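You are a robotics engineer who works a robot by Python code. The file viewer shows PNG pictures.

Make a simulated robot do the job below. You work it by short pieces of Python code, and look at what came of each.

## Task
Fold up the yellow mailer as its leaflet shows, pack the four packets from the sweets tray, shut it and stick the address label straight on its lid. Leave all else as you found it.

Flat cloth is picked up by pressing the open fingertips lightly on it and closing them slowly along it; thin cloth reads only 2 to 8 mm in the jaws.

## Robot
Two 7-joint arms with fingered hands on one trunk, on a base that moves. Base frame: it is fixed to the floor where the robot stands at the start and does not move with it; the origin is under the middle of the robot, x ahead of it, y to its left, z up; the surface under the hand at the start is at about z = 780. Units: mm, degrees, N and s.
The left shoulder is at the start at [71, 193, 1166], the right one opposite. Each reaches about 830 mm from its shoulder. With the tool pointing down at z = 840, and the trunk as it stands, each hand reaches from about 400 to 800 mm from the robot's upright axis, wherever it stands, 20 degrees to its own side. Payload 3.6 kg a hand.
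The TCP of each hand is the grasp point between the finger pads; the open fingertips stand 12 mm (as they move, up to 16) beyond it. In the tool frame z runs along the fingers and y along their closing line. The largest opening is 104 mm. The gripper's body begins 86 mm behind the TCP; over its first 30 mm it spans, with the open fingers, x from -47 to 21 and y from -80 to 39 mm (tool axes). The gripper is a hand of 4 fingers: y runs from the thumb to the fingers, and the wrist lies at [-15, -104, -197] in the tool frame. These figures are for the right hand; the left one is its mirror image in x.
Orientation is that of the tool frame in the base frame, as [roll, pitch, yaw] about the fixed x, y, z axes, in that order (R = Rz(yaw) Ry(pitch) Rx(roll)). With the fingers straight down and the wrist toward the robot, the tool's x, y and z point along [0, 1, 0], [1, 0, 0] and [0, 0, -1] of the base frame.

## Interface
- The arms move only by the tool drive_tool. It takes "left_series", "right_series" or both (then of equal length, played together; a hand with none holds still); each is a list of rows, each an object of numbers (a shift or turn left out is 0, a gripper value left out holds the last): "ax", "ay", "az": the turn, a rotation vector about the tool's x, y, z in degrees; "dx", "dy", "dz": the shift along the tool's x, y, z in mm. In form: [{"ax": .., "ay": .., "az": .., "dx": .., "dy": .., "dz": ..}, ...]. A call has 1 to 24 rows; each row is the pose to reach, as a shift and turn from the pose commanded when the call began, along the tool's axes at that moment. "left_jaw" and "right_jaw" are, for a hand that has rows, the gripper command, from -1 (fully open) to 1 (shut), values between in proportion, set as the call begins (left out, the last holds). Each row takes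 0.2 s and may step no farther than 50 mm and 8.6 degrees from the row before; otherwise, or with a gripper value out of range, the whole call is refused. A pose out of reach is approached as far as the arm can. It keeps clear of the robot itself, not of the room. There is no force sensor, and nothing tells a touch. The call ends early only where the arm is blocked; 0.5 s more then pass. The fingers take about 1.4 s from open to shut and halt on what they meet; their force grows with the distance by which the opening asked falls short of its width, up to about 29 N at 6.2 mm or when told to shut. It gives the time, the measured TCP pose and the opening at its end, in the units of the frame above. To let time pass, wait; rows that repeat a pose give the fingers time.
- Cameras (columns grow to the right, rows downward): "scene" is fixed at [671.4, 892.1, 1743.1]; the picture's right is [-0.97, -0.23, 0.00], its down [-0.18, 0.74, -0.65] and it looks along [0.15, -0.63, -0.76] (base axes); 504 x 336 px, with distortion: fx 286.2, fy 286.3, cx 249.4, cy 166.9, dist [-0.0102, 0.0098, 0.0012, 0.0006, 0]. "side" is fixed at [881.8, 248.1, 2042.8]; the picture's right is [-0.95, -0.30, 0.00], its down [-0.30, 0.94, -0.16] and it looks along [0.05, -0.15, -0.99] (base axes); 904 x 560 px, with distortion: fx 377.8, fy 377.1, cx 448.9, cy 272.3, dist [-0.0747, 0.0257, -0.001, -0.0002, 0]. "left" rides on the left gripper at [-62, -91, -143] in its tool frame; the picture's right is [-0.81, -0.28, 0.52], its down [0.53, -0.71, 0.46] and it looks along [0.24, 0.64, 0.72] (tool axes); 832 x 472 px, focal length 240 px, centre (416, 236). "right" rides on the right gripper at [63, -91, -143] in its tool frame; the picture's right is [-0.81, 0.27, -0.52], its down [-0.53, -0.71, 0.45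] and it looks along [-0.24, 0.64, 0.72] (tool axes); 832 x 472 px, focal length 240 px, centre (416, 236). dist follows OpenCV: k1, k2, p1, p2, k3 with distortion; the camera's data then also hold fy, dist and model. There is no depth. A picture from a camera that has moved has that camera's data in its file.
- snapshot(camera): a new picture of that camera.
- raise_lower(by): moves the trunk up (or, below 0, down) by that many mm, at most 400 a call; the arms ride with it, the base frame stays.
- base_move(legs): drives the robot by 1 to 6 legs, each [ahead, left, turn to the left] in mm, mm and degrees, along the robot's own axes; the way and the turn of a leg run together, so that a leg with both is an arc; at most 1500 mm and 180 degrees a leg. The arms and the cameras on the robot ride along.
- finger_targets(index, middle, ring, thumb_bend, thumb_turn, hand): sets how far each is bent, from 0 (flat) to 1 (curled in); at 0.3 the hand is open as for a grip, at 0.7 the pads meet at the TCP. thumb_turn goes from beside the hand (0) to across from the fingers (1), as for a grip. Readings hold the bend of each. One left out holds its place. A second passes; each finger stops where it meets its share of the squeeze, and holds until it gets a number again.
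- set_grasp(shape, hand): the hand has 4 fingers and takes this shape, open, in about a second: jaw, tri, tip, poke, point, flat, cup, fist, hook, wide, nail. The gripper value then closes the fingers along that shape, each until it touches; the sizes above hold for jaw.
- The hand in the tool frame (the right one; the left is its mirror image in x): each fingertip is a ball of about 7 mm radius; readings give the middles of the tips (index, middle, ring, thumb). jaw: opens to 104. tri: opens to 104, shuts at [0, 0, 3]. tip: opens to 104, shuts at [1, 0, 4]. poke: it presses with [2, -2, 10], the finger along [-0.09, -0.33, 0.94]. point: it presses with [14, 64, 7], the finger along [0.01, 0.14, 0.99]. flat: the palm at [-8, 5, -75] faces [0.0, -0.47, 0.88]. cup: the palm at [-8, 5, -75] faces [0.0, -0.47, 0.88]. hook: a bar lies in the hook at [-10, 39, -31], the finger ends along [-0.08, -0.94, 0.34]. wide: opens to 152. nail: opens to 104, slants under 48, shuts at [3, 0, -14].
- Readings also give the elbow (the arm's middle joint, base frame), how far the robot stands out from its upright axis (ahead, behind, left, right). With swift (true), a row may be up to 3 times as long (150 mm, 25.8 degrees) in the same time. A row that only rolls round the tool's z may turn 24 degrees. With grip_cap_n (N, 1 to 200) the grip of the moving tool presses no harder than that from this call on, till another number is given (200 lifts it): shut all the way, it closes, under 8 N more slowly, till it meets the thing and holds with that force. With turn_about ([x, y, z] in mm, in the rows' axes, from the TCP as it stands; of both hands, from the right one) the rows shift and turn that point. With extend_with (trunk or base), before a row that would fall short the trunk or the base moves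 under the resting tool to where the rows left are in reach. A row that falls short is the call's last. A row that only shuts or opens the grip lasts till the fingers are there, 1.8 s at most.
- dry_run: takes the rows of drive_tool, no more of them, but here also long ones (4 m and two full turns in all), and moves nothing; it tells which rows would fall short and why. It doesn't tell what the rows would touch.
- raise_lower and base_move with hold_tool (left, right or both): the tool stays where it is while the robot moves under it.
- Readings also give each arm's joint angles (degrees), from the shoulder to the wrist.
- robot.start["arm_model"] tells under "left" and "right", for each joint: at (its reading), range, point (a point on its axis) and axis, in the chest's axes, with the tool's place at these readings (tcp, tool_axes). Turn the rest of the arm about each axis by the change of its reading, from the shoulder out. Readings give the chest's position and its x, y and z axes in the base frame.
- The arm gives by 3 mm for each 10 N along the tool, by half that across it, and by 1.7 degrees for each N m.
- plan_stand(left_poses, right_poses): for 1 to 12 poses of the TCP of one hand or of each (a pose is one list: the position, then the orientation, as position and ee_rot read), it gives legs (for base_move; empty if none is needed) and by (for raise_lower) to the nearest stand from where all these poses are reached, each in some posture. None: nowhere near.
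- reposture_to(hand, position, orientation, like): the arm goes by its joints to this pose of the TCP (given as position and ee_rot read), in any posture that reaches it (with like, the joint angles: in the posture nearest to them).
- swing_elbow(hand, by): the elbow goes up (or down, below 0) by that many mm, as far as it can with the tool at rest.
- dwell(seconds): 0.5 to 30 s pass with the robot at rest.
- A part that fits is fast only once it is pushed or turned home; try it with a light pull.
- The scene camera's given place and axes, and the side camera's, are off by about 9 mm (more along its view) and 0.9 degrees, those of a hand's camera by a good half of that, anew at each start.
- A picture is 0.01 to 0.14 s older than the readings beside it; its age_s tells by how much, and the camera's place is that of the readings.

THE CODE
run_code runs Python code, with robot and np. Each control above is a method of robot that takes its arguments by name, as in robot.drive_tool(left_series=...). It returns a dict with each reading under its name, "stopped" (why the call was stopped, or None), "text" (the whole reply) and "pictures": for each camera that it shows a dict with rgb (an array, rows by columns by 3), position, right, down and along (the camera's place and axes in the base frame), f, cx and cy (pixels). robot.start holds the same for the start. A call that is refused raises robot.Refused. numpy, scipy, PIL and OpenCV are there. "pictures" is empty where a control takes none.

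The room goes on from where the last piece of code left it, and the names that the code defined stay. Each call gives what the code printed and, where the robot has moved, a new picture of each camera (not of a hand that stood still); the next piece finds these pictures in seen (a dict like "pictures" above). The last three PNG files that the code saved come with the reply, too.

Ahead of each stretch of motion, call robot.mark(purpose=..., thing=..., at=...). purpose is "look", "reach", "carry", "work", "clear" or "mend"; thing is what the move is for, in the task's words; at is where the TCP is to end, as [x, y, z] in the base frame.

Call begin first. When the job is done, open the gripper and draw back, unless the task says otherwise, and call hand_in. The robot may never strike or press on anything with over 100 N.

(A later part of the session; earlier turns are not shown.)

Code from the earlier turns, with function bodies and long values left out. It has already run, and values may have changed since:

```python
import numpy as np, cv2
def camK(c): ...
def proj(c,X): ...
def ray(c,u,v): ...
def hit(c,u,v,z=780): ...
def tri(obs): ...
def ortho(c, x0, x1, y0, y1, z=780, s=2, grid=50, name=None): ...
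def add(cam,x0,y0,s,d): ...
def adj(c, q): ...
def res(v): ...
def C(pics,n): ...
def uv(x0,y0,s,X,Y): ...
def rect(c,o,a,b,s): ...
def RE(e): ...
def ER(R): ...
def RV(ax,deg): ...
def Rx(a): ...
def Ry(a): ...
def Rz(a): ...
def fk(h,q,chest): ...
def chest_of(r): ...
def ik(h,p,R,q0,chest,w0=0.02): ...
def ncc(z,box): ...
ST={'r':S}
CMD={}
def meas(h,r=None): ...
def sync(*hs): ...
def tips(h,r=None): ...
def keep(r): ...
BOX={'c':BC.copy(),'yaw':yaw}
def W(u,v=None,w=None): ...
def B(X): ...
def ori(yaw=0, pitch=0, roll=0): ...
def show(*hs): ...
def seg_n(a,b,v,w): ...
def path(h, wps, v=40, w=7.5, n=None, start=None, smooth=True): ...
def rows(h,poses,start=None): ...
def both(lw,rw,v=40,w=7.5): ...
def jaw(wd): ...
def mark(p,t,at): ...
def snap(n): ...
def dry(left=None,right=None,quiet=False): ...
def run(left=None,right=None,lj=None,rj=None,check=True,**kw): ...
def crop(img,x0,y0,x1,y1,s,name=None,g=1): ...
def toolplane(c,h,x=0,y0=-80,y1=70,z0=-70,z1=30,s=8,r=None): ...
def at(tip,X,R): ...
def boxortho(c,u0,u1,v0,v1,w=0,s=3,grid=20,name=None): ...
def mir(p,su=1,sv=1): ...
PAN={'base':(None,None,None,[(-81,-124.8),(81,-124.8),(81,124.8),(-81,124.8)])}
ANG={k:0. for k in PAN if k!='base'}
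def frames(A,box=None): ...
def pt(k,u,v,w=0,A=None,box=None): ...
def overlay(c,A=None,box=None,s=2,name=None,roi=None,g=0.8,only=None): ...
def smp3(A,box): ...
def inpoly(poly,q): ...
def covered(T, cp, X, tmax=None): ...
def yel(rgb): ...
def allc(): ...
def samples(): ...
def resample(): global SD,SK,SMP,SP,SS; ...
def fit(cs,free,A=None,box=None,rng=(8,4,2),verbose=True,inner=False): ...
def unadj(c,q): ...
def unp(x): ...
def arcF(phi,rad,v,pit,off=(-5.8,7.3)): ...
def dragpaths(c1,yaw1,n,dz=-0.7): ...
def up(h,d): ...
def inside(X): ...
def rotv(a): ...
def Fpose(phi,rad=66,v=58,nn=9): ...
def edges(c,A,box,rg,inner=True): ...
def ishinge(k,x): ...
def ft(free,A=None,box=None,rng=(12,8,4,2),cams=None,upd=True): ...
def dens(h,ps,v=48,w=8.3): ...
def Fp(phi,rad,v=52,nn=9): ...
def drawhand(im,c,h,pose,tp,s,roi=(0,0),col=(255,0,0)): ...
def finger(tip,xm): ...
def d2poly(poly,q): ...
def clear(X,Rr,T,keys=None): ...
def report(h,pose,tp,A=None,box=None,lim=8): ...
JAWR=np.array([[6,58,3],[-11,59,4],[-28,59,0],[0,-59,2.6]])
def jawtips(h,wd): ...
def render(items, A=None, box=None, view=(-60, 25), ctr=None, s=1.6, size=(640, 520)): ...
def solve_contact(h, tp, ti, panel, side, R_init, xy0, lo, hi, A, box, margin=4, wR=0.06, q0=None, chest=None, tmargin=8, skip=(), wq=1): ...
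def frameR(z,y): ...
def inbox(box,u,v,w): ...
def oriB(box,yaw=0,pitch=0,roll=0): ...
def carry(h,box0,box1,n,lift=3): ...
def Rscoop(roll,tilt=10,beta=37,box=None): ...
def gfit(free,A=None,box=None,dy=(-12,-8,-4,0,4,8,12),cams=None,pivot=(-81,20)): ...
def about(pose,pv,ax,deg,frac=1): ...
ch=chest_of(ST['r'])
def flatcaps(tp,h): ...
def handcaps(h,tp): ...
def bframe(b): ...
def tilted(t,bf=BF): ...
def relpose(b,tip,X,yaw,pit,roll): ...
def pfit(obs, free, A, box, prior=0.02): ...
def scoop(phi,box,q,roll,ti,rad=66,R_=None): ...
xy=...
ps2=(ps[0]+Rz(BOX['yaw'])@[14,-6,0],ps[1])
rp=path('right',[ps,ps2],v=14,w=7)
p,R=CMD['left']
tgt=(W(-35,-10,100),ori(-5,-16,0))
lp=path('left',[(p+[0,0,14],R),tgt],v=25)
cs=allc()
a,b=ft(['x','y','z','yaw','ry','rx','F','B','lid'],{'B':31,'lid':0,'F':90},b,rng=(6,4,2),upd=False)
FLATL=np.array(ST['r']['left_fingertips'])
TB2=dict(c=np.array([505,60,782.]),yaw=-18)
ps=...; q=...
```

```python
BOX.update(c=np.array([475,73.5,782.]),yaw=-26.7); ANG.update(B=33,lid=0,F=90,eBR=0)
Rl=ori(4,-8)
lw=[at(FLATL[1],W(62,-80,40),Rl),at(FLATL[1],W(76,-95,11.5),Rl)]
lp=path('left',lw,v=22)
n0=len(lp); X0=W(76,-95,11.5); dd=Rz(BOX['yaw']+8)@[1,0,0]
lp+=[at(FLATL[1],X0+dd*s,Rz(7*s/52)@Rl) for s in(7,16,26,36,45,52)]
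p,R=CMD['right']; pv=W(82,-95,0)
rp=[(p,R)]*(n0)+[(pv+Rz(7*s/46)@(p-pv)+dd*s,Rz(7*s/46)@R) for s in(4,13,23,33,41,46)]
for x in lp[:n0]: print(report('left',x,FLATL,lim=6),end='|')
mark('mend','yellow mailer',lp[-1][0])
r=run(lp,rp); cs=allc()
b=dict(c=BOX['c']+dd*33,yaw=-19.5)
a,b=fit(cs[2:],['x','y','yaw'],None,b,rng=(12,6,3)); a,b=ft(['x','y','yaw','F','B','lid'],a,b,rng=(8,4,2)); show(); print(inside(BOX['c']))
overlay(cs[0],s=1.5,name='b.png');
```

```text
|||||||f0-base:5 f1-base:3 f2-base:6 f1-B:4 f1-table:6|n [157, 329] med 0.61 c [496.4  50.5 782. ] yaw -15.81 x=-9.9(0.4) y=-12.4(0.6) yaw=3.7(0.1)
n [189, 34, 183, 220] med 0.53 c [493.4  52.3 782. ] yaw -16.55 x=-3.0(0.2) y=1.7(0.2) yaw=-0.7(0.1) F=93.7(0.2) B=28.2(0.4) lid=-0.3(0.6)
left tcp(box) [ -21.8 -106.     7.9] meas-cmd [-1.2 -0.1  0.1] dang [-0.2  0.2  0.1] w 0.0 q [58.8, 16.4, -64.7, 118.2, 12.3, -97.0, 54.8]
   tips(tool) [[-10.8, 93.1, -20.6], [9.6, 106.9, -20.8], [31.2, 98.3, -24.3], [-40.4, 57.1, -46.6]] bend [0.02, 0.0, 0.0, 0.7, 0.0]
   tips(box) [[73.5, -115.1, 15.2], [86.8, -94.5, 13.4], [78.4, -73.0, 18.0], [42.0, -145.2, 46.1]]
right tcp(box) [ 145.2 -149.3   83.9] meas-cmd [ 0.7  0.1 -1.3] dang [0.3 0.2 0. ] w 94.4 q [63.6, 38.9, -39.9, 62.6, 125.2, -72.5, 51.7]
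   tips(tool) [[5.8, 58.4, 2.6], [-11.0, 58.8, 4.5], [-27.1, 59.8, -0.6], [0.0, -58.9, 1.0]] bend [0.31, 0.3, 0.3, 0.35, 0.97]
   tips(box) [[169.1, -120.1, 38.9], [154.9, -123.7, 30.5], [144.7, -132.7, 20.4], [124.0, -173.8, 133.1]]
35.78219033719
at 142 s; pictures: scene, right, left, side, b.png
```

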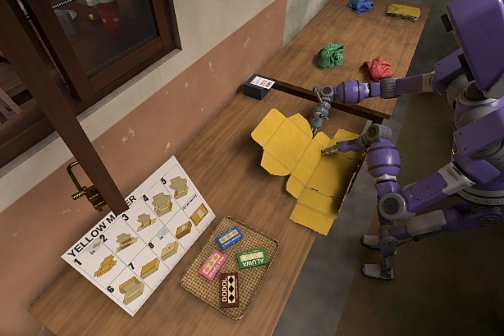

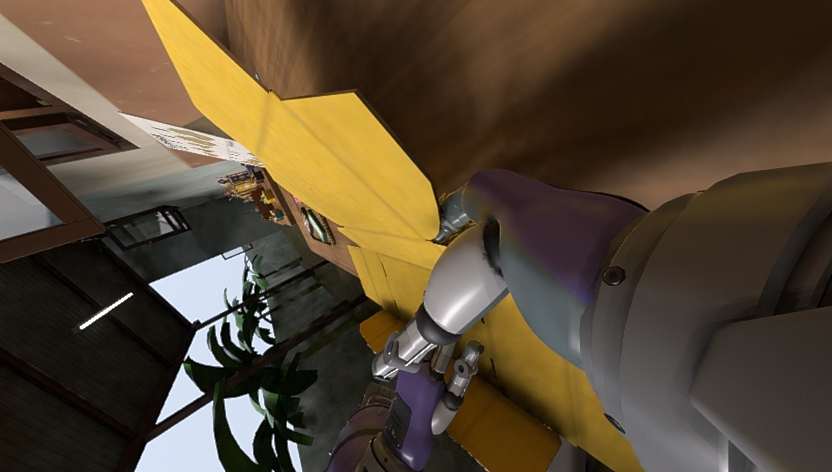

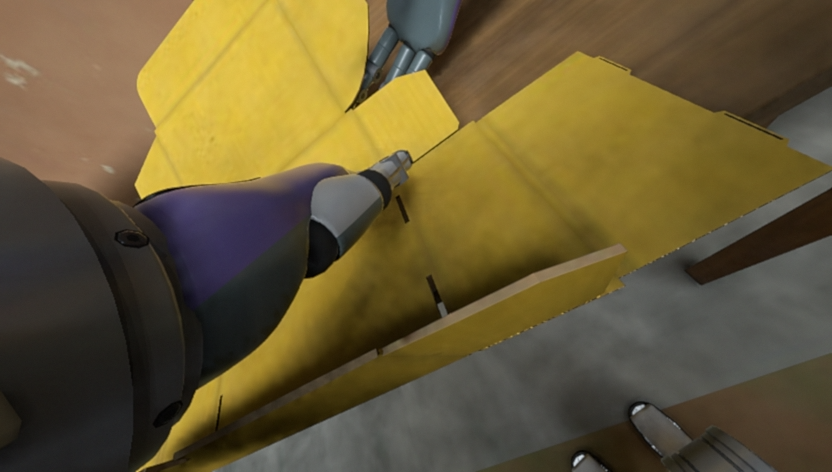

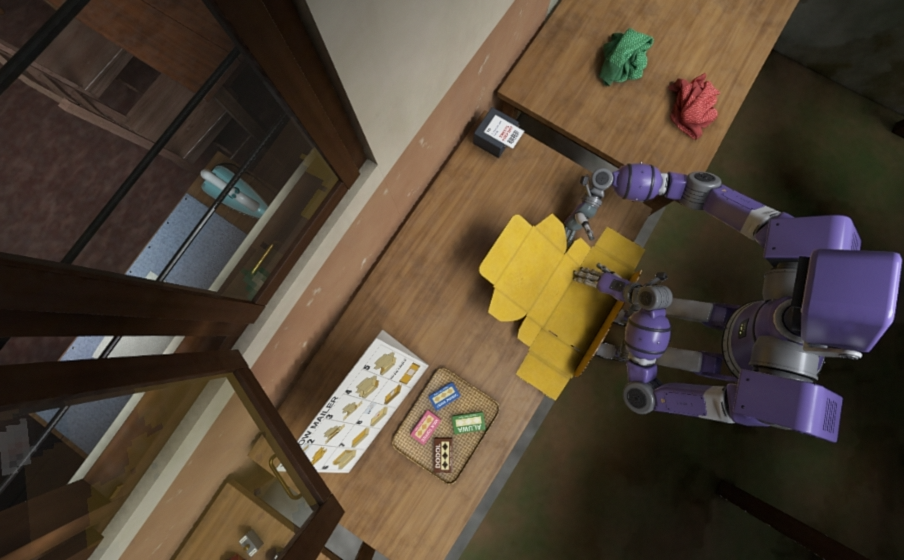

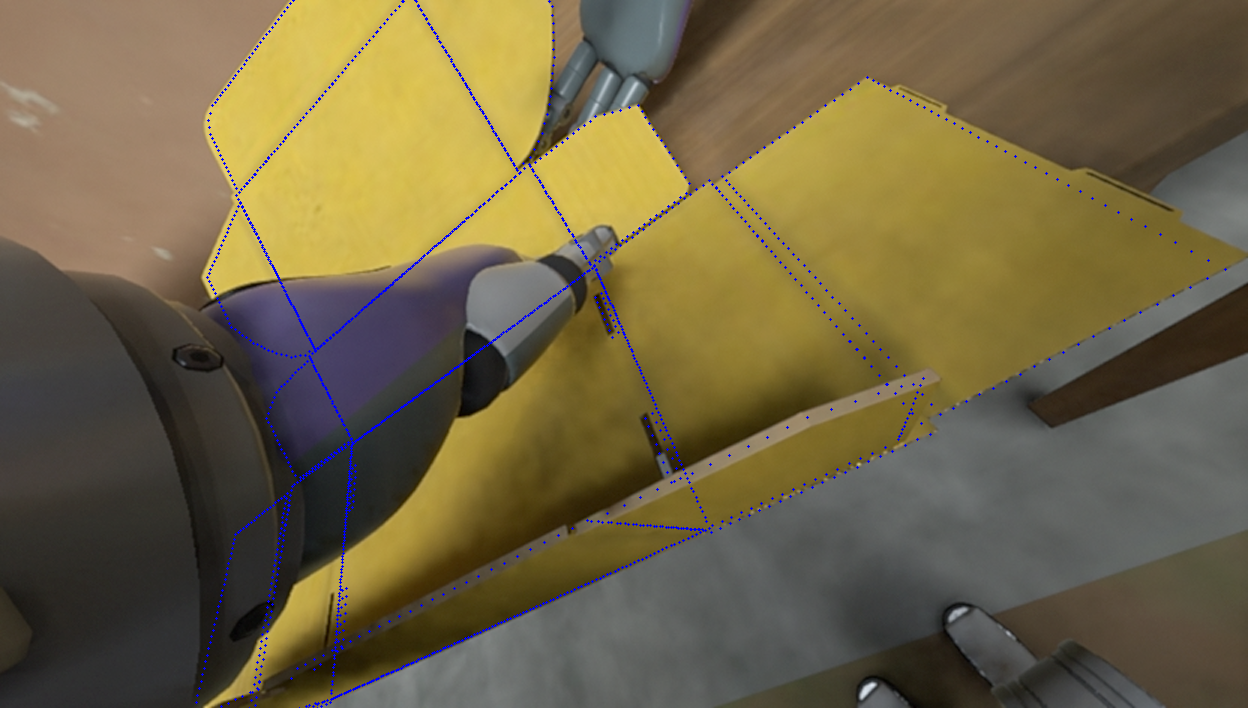

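```python
FLATL=np.array(ST['r']['left_fingertips'])
Rl=ori(0,-8)
lp=[at(FLATL[1],W(u,v,w),Rl) for u,v,w in((76,-90,15),(63,-74,14),(61,-72,7),(61,-72,1))]
q=np.array(ST['r']['right_joint angles']); SCP={}
for phi,roll,ti,rad in((42,34,0,74),(52,42,0,70),(64,53,0,70),(78,66,0,70),(92,80,0,70)):
    ps,xy,q,cost=scoop(phi,BOX,q,roll,ti,rad); SCP[phi]=ps
p,R=CMD['right']; inn=(p+Rz(BOX['yaw'])@[0,12,0],R)
print(report('right',inn,JAWR,lim=8))
mark('reach','yellow mailer',lp[-1][0])
r=run(dens('left',lp),path('right',[inn],n=3)); show('left')
rp=path('right',[SCP[k] for k in(42,52,64,78,92)],v=12,w=7)
mark('work','yellow mailer',rp[-1][0])
r=run(right=rp); cs=allc()
a,b=fit(cs[2:],['x','y','yaw','B'],{'B':88},None,rng=(12,6,3)); a,b=ft(['x','y','yaw','F','B','lid'],a,b,rng=(8,4,2)); show(); print(inside(BOX['c']))
overlay(cs[1],s=1.5,name='b.png');
```

```text
f0-B:6 f1-B:-1 f2-B:2 f0-lid:-3 f1-lid:-1 f1-eBR:-0 f2-eBR:2 f0-wR:-1 f1-wR:-1 palm-wR:5
left tcp(box) [-47.  -81.3  -3.6] meas-cmd [0.7 0.3 1.1] dang [-0.4 -1.   0.1] w 0.0 q [55.3, 23.5, -65.6, 124.1, 10.8, -93.9, 55.3]
   tips(tool) [[-11.2, 93.6, -21.1], [11.3, 109.0, -23.1], [31.2, 98.3, -24.3], [-40.4, 57.1, -46.6]] bend [0.01, 0.0, 0.0, 0.7, 0.0]
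   tips(box) [[48.4, -92.4, 6.1], [63.9, -69.9, 6.2], [53.4, -50.0, 8.7], [15.3, -121.6, 35.9]]
n [222, 248] med 0.35 c [490.   53.8 782. ] yaw -17.64 x=-3.3(0.3) y=1.6(0.6) yaw=-1.1(0.1) B=89.5(0.1)
n [179, 156, 229, 295] med 0.35 c [490.1  53.6 782. ] yaw -17.53 x=0.0(0.1) y=-0.2(0.2) yaw=0.1(0.0) F=89.6(0.1) B=89.4(0.2) lid=-0.2(0.2)
left tcp(box) [-43.2 -83.9  -2.1] meas-cmd [-0.4 -1.1  2.6] dang [-0.6 -1.9 -0. ] w 0.0 q [55.2, 23.7, -66.0, 124.5, 9.9, -93.6, 55.5]
   tips(tool) [[-11.8, 97.1, -25.3], [9.2, 105.2, -18.3], [31.2, 98.3, -24.3], [-40.4, 57.1, -46.6]] bend [0.0, 0.0, 0.0, 0.7, 0.0]
   tips(box) [[56.2, -94.0, 12.9], [63.2, -72.9, 5.1], [56.6, -51.0, 11.8], [19.1, -123.3, 38.3]]
right tcp(box) [  52.3 -143.2   72.1] meas-cmd [2.3 0.6 2. ] dang [-0.  -0.2 -0.3] w 94.9 q [38.3, 39.1, -23.4, 87.1, 124.9, -58.6, -3.0]
   tips(tool) [[6.5, 51.2, 5.1], [-11.0, 58.8, 4.5], [-27.1, 59.8, -0.6], [0.0, -58.9, 1.0]] bend [0.36, 0.3, 0.3, 0.35, 0.97]
   tips(box) [[88.5, -106.1, 73.4], [94.7, -104.3, 55.4], [98.8, -109.8, 40.0], [6.3, -179.7, 77.3]]
32.23935345953617
at 149 s; pictures: scene, right, left, side, b.png
```

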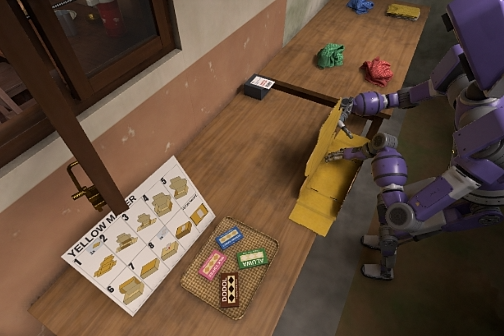

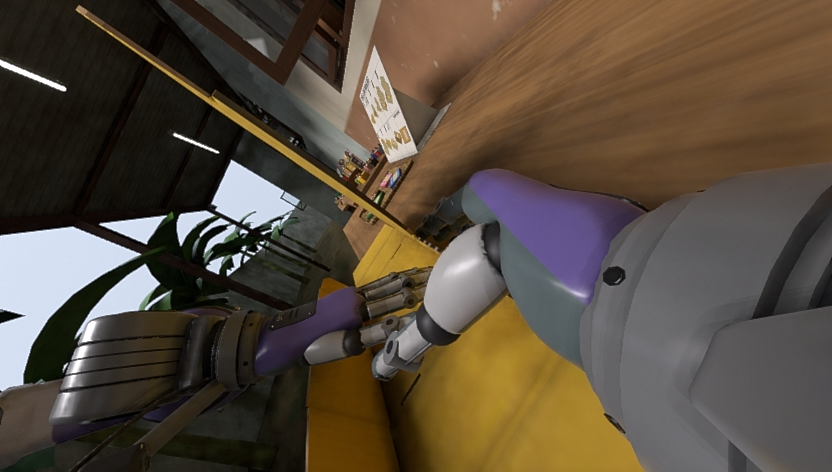

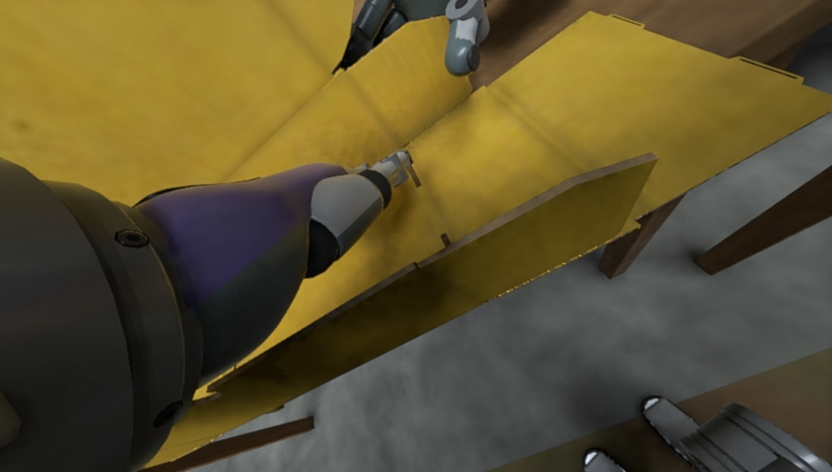

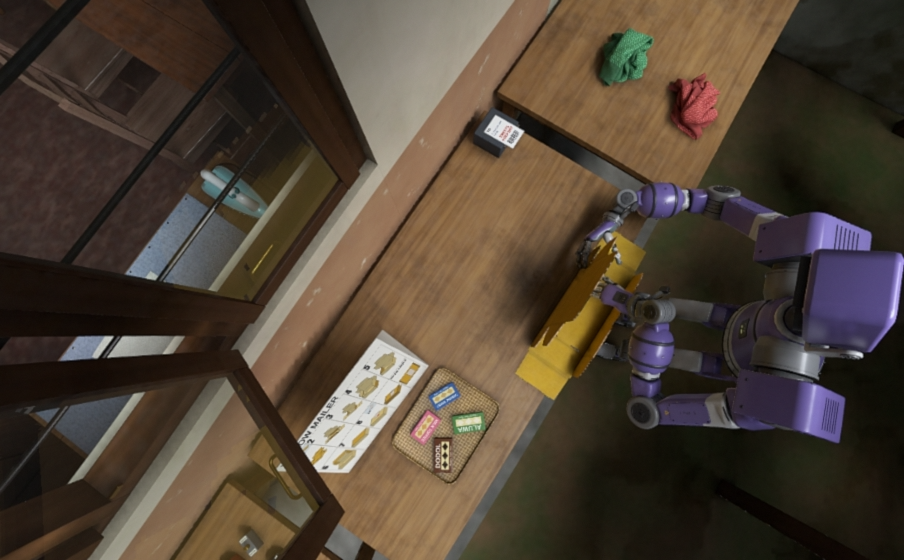

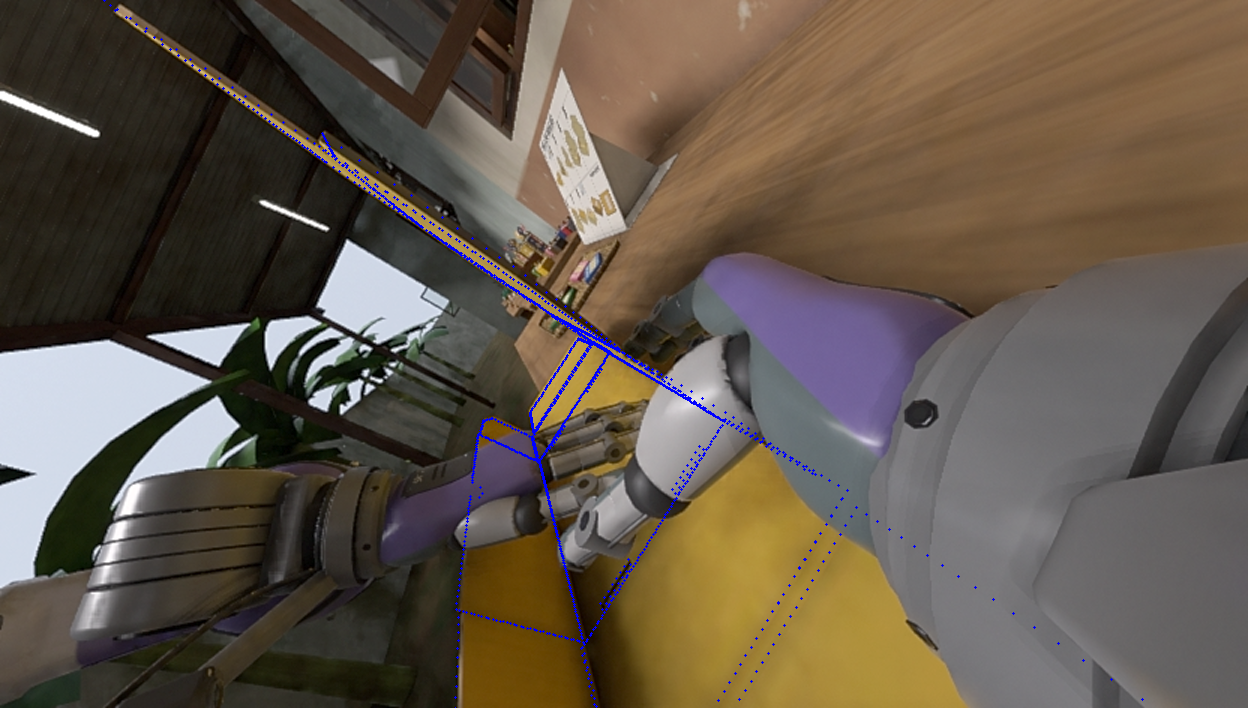

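```python
q=np.array(ST['r']['right_joint angles'])
for phi,roll,ti,rad in((100,88,0,70),(110,97,1,58),(120,104,1,58),(128,108,2,47)):
    ps,xy,q,cost=scoop(phi,BOX,q,roll,ti,rad); SCP[phi]=ps
    print(phi,xy.round(0),B(ps[0]+JAWR@ps[1].T).round(0).tolist(),report('right',ps,JAWR,{'B':phi},lim=12))
rp=path('right',[SCP[k] for k in(100,110,120,128)],v=9,w=6)
mark('work','yellow mailer',rp[-1][0])
r=run([(CMD['left'][0]+[0,0,-1.5],CMD['left'][1])],rp); cs=allc()
a,b=ft(['x','y','yaw','F','B','lid','tuck'],{'B':122},None,rng=(16,8,4,2)); show(); print(inside(BOX['c']))
overlay(cs[1],s=1.5,name='b.png');
```

```text
100 [ 151. -105.] [[77.0, -105.0, 70.0], [80.0, -106.0, 54.0], [84.0, -111.0, 38.0], [-13.0, -179.0, 63.0]] f0-B:0 f1-B:-0 f2-B:1 f0-lid:7 f0-eBR:8 f1-eBR:4 f2-eBR:7 f0-wR:10
110 [ 139. -105.] [[66.0, -104.0, 74.0], [69.0, -105.0, 57.0], [75.0, -110.0, 42.0], [-24.0, -178.0, 63.0]] f0-B:3 f1-B:0 f2-B:-0 f0-lid:5 f0-eBR:11 f1-eBR:5 f2-eBR:6 f0-wR:10
120 [ 139. -105.] [[54.0, -104.0, 71.0], [59.0, -105.0, 55.0], [67.0, -111.0, 40.0], [-32.0, -179.0, 46.0]] f0-B:3 f1-B:0 f2-B:-0 f0-lid:6 f0-eBR:12 f1-eBR:5 f2-eBR:6 f0-wR:10
128 [ 128. -105.] [[46.0, -99.0, 73.0], [51.0, -100.0, 57.0], [59.0, -105.0, 42.0], [-42.0, -171.0, 49.0]] f0-B:9 f1-B:3 f2-B:0 f0-lid:9 f1-eBR:10 f2-eBR:10 palm-eBR:11
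n [167, 233, 214, 247] med 0.49 c [489.6  53.3 782. ] yaw -17.56 x=-0.4(0.1) y=-0.3(0.2) yaw=-0.0(0.0) F=89.1(0.1) B=123.0(0.2) lid=-0.2(0.4) tuck=1.3(0.5)
left tcp(box) [-42.1 -83.4  -3.1] meas-cmd [ 0.3 -1.1  3.1] dang [-0.6 -2.  -0.1] w 0.0 q [55.1, 23.7, -66.0, 124.5, 9.7, -93.4, 55.4]
   tips(tool) [[-11.8, 97.1, -25.3], [10.4, 105.9, -21.0], [31.2, 98.3, -24.3], [-40.4, 57.1, -46.6]] bend [0.0, 0.0, 0.0, 0.7, 0.0]
   tips(box) [[57.2, -93.8, 12.1], [65.2, -71.4, 6.9], [57.7, -50.7, 11.0], [20.0, -122.9, 37.4]]
right tcp(box) [   6.7 -138.1   59.6] meas-cmd [ 1.7 -1.3  0.5] dang [ 0.2 -0.2 -0.2] w 95.1 q [26.3, 39.0, -18.4, 99.6, 120.9, -50.2, -19.1]
   tips(tool) [[6.3, 50.2, 4.8], [-11.0, 58.8, 4.5], [-27.1, 59.8, -0.6], [0.0, -58.9, 1.0]] bend [0.36, 0.3, 0.3, 0.35, 0.97]
   tips(box) [[41.1, -103.0, 72.5], [53.3, -100.3, 57.7], [61.8, -105.9, 44.2], [-39.5, -173.2, 49.5]]
31.912437753903703
at 153 s; pictures: scene, right, side, b.png
```

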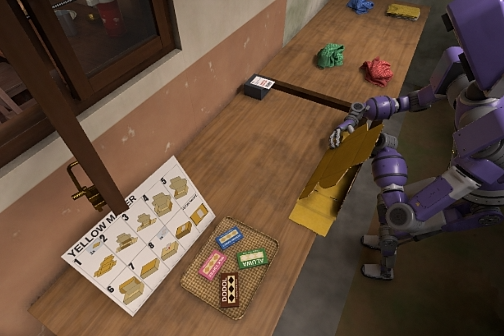

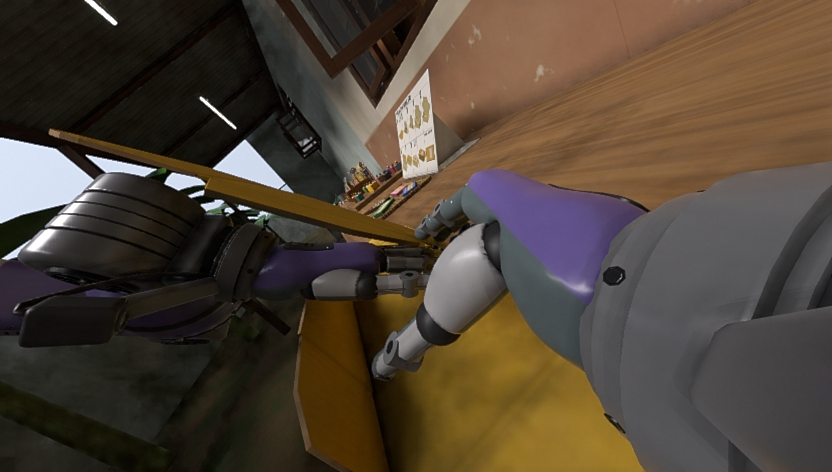

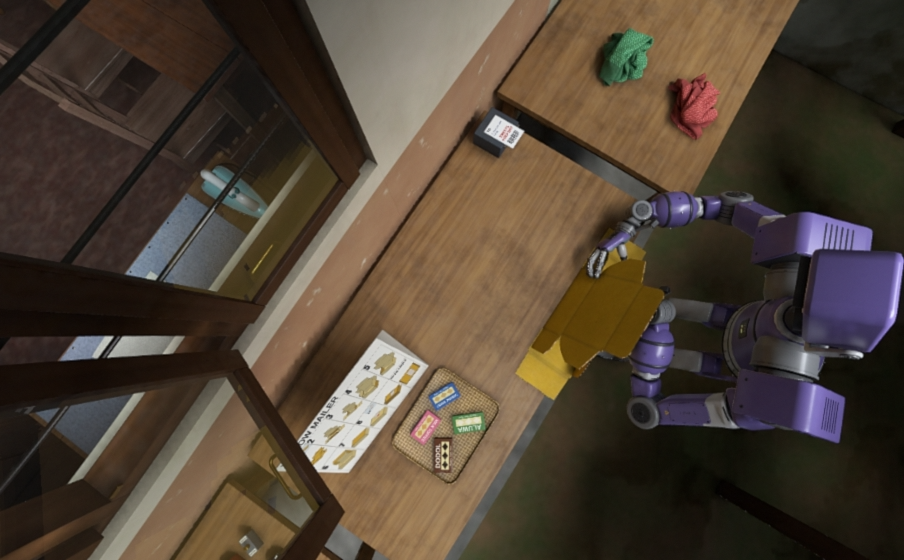

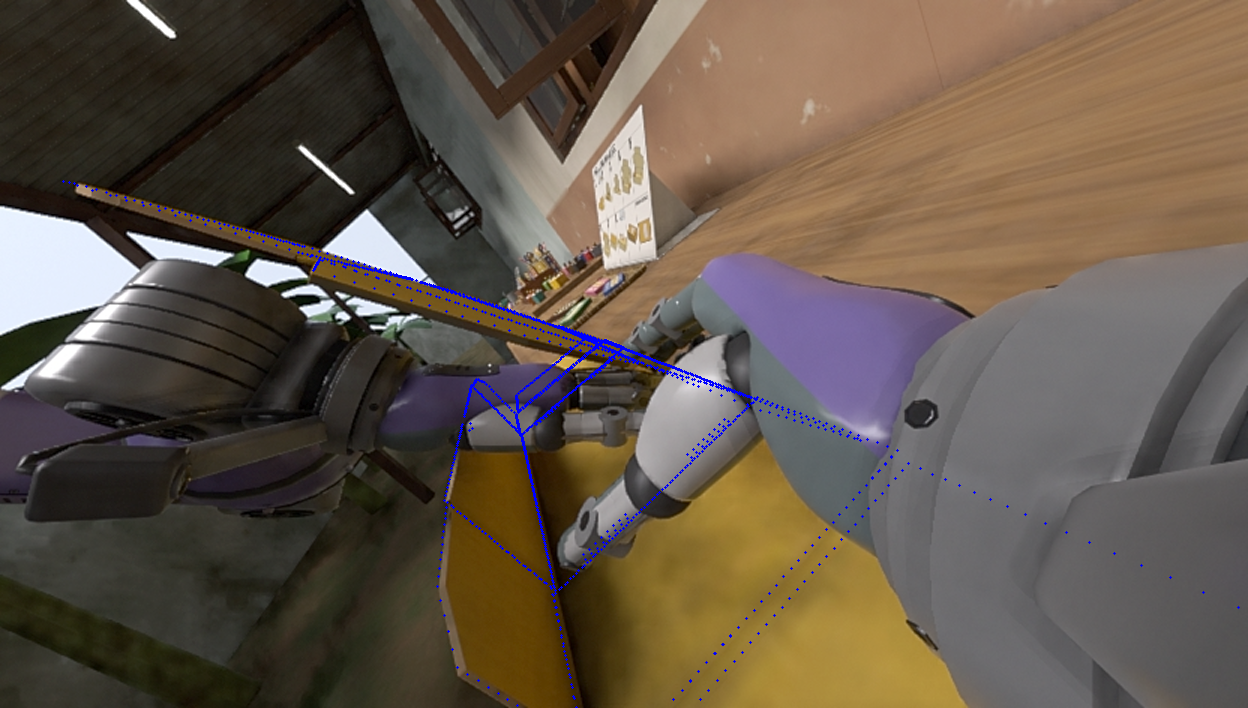

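```python
pv=W(81,0,0); ax=Rz(BOX['yaw'])@[0,-1,0]; P0=CMD['right']
rp=[about(P0,pv,ax,t,0.3) for t in(3,5,5)]
back=[SCP[120],SCP[110],SCP[100],SCP[92],(SCP[78][0]+Rz(BOX['yaw'])@[8,0,0],SCP[92][1])]
rp+=path('right',back,v=14,w=7.5,start=rp[-1])
mark('work','yellow mailer',rp[-1][0])
r=run(right=dens('right',rp)); cs=allc()
a,b=ft(['x','y','yaw','F','B','lid','tuck','eBR','wR'],{'B':90},None,rng=(16,8,4,2)); show('right'); print(report('right',meas('right'),ST['r']['right_fingertips'],lim=25))
overlay(cs[1],s=1.5,name='b.png');
```

```text
n [194, 196, 252, 284] med 0.4 c [490.1  53.6 782. ] yaw -17.63 x=0.5(0.1) y=0.3(0.2) yaw=-0.1(0.0) F=89.1(0.1) B=90.7(0.3) lid=0.5(0.4) tuck=0.6(0.5) eBR=0.4(0.3) wR=1.4(0.3)
right tcp(box) [  75.1 -144.8   78.2] meas-cmd [-1.1 -1.4  1.2] dang [ 0.3  0.2 -0.1] w 97.0 q [43.1, 37.8, -23.8, 81.8, 124.7, -61.9, -2.1]
   tips(tool) [[6.1, 59.4, 3.5], [-11.0, 58.8, 4.5], [-27.9, 59.7, 0.3], [0.0, -58.9, 1.0]] bend [0.3, 0.3, 0.31, 0.35, 0.97]
   tips(box) [[118.3, -103.5, 78.2], [117.1, -105.5, 61.2], [120.4, -110.5, 44.8], [29.3, -181.5, 83.7]]
th-eBR:14
at 158 s; pictures: scene, right, side, b.png
```

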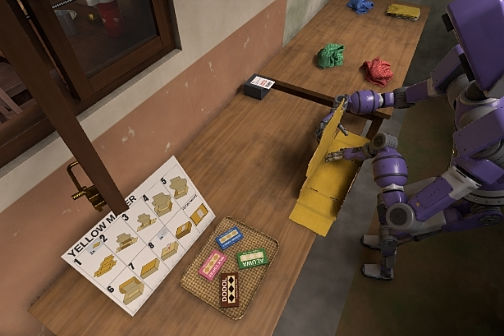

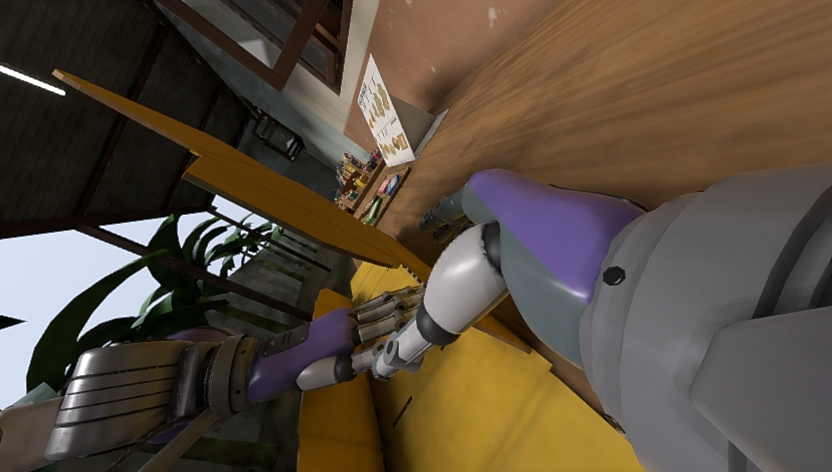

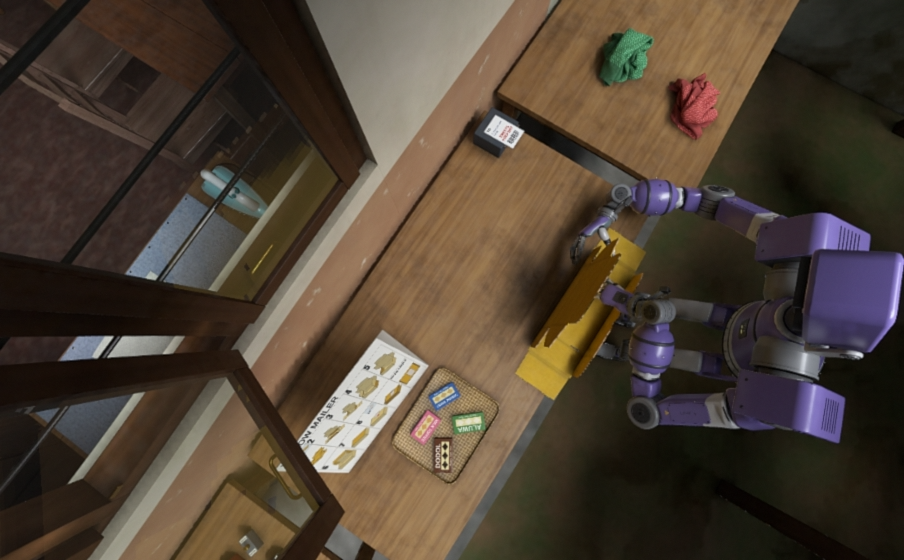

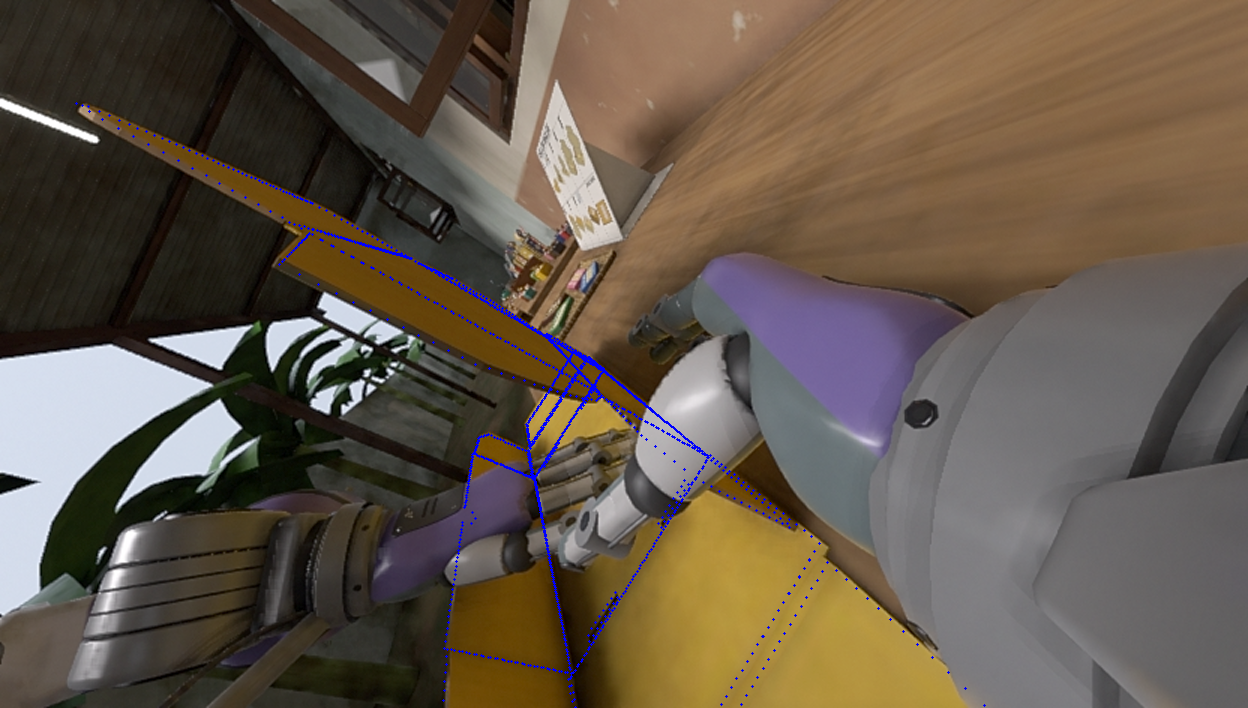

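```python
cs=allc()
show()
print(BOX,ANG)
from PIL import Image
import inspect
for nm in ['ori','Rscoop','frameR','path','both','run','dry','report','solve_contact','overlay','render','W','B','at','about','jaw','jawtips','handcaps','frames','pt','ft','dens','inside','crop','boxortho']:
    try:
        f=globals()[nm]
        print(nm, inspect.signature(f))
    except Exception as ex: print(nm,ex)
print(type(cs[0]), [k for k in (cs[0].keys() if isinstance(cs[0],dict) else dir(cs[0]))])
```

```text
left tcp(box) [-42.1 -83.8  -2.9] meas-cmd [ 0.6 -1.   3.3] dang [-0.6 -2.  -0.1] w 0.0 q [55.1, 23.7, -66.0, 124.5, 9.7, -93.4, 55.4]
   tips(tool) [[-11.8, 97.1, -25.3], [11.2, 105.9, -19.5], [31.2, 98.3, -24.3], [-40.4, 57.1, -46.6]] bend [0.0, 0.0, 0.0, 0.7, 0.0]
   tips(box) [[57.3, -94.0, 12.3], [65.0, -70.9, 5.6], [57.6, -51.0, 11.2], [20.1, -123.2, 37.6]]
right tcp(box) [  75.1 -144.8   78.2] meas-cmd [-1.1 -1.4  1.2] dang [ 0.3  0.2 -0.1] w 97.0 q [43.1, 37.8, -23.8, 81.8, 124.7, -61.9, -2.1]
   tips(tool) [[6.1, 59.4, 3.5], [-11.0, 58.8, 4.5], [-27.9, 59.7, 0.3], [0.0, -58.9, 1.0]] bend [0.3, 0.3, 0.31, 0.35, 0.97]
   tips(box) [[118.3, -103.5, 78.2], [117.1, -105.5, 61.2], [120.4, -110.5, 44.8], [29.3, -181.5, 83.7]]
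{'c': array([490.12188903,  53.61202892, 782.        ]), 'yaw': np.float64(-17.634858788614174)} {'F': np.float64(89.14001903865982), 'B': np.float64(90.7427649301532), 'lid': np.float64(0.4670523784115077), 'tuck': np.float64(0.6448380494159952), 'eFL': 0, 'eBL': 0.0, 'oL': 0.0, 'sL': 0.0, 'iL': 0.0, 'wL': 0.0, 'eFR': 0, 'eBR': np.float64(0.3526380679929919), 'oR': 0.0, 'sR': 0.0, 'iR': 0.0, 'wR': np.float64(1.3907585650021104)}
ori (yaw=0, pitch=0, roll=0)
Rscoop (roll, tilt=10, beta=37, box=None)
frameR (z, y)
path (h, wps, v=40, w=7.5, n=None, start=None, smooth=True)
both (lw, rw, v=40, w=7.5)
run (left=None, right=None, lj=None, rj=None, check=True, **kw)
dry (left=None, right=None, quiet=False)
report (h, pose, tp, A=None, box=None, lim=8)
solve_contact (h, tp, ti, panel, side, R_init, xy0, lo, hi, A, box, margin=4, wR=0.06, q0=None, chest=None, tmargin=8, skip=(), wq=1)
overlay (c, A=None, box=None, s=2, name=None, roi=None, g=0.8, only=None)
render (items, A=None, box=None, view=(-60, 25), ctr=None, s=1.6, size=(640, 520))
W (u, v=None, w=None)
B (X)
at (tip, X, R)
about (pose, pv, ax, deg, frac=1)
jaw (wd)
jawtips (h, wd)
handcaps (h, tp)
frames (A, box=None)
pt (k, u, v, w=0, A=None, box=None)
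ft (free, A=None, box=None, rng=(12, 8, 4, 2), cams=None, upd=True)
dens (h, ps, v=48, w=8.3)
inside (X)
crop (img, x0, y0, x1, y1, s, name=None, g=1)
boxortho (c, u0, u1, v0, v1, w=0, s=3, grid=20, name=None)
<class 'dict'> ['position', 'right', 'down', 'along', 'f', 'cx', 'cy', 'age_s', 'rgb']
at 161 s; pictures: none, as the robot has not moved
```

```python
from PIL import Image
Image.fromarray(cs[2]['rgb']).resize((1808,1120),Image.LANCZOS).save('side.png')
Image.fromarray(cs[3]['rgb']).resize((1512,1008),Image.LANCZOS).save('scene.png')
im=np.vstack([cs[0]['rgb'],cs[1]['rgb']])
Image.fromarray(im).resize((1248,1416),Image.LANCZOS).save('hands.png')
import dis
print(PAN)
```

```text
{'base': (None, None, None, [(-81, -124.8), (81, -124.8), (81, 124.8), (-81, 124.8)]), 'F': ('base', (-81, 0), (-1, 0), [(-81, -123), (-163.7, -123), (-163.7, -11), (-156, -8), (-153.5, 0), (-156, 8), (-163.7, 11), (-163.7, 123), (-81, 123)]), 'B': ('base', (81, 0), (1, 0), [(81, -123), (163.7, -123), (163.7, 123), (81, 123)]), 'lid': ('B', (163.7, 0), (1, 0), [(163.7, -114), (322.5, -114), (322.5, 114), (163.7, 114)]), 'tuck': ('lid', (322.5, 0), (1, 0), [(322.5, -110), (385, -109), (396, -104), (402, -92), (402, 92), (396, 104), (385, 109), (322.5, 110)]), 'eFL': ('F', (0, 123), (0, 1), [(-84, 123), (-84, 195), (-88, 199.3), (-146, 199.3), (-158.5, 175), (-162, 123)]), 'eBL': ('B', (0, 123), (0, 1), [(84, 123), (84, 195), (88, 199.3), (146, 199.3), (158.5, 175), (162, 123)]), 'oL': ('base', (0, 124.8), (0, 1), [(-82.5, 124.8), (-82.5, 209.5), (82.5, 209.5), (82.5, 124.8)]), 'sL': ('oL', (0, 209.5), (0, 1), [(-78.5, 209.5), (-78.5, 216), (78.5, 216), (78.5, 209.5)]), 'iL': ('sL', (0, 216), (0, 1), [(-78.5, 216), (-75, 297.5), (75, 297.5), (78.5, 216)]), 'wL': ('lid', (0, 114), (0, 1),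 [(166, 114), (167, 126), (174, 141), (186, 155), (208, 173), (234.5, 189), (288.5, 189), (315, 114)]), 'eFR': ('F', (0, -123), (0, -1), [(-84, -123), (-84, -195), (-88, -199.3), (-146, -199.3), (-158.5, -175), (-162, -123)]), 'eBR': ('B', (0, -123), (0, -1), [(84, -123), (84, -195), (88, -199.3), (146, -199.3), (158.5, -175), (162, -123)]), 'oR': ('base', (0, -124.8), (0, -1), [(-82.5, -124.8), (-82.5, -209.5), (82.5, -209.5), (82.5, -124.8)]), 'sR': ('oR', (0, -209.5), (0, -1), [(-78.5, -209.5), (-78.5, -216), (78.5, -216), (78.5, -209.5)]), 'iR': ('sR', (0, -216), (0, -1), [(-78.5, -216), (-75, -297.5), (75, -297.5), (78.5, -216)]), 'wR': ('lid', (0, -114), (0, -1), [(166, -114), (167, -126), (174, -141), (186, -155), (208, -173), (234.5, -189), (288.5, -189), (315, -114)])}
at 161 s; pictures: side.png, scene.png, hands.png
```

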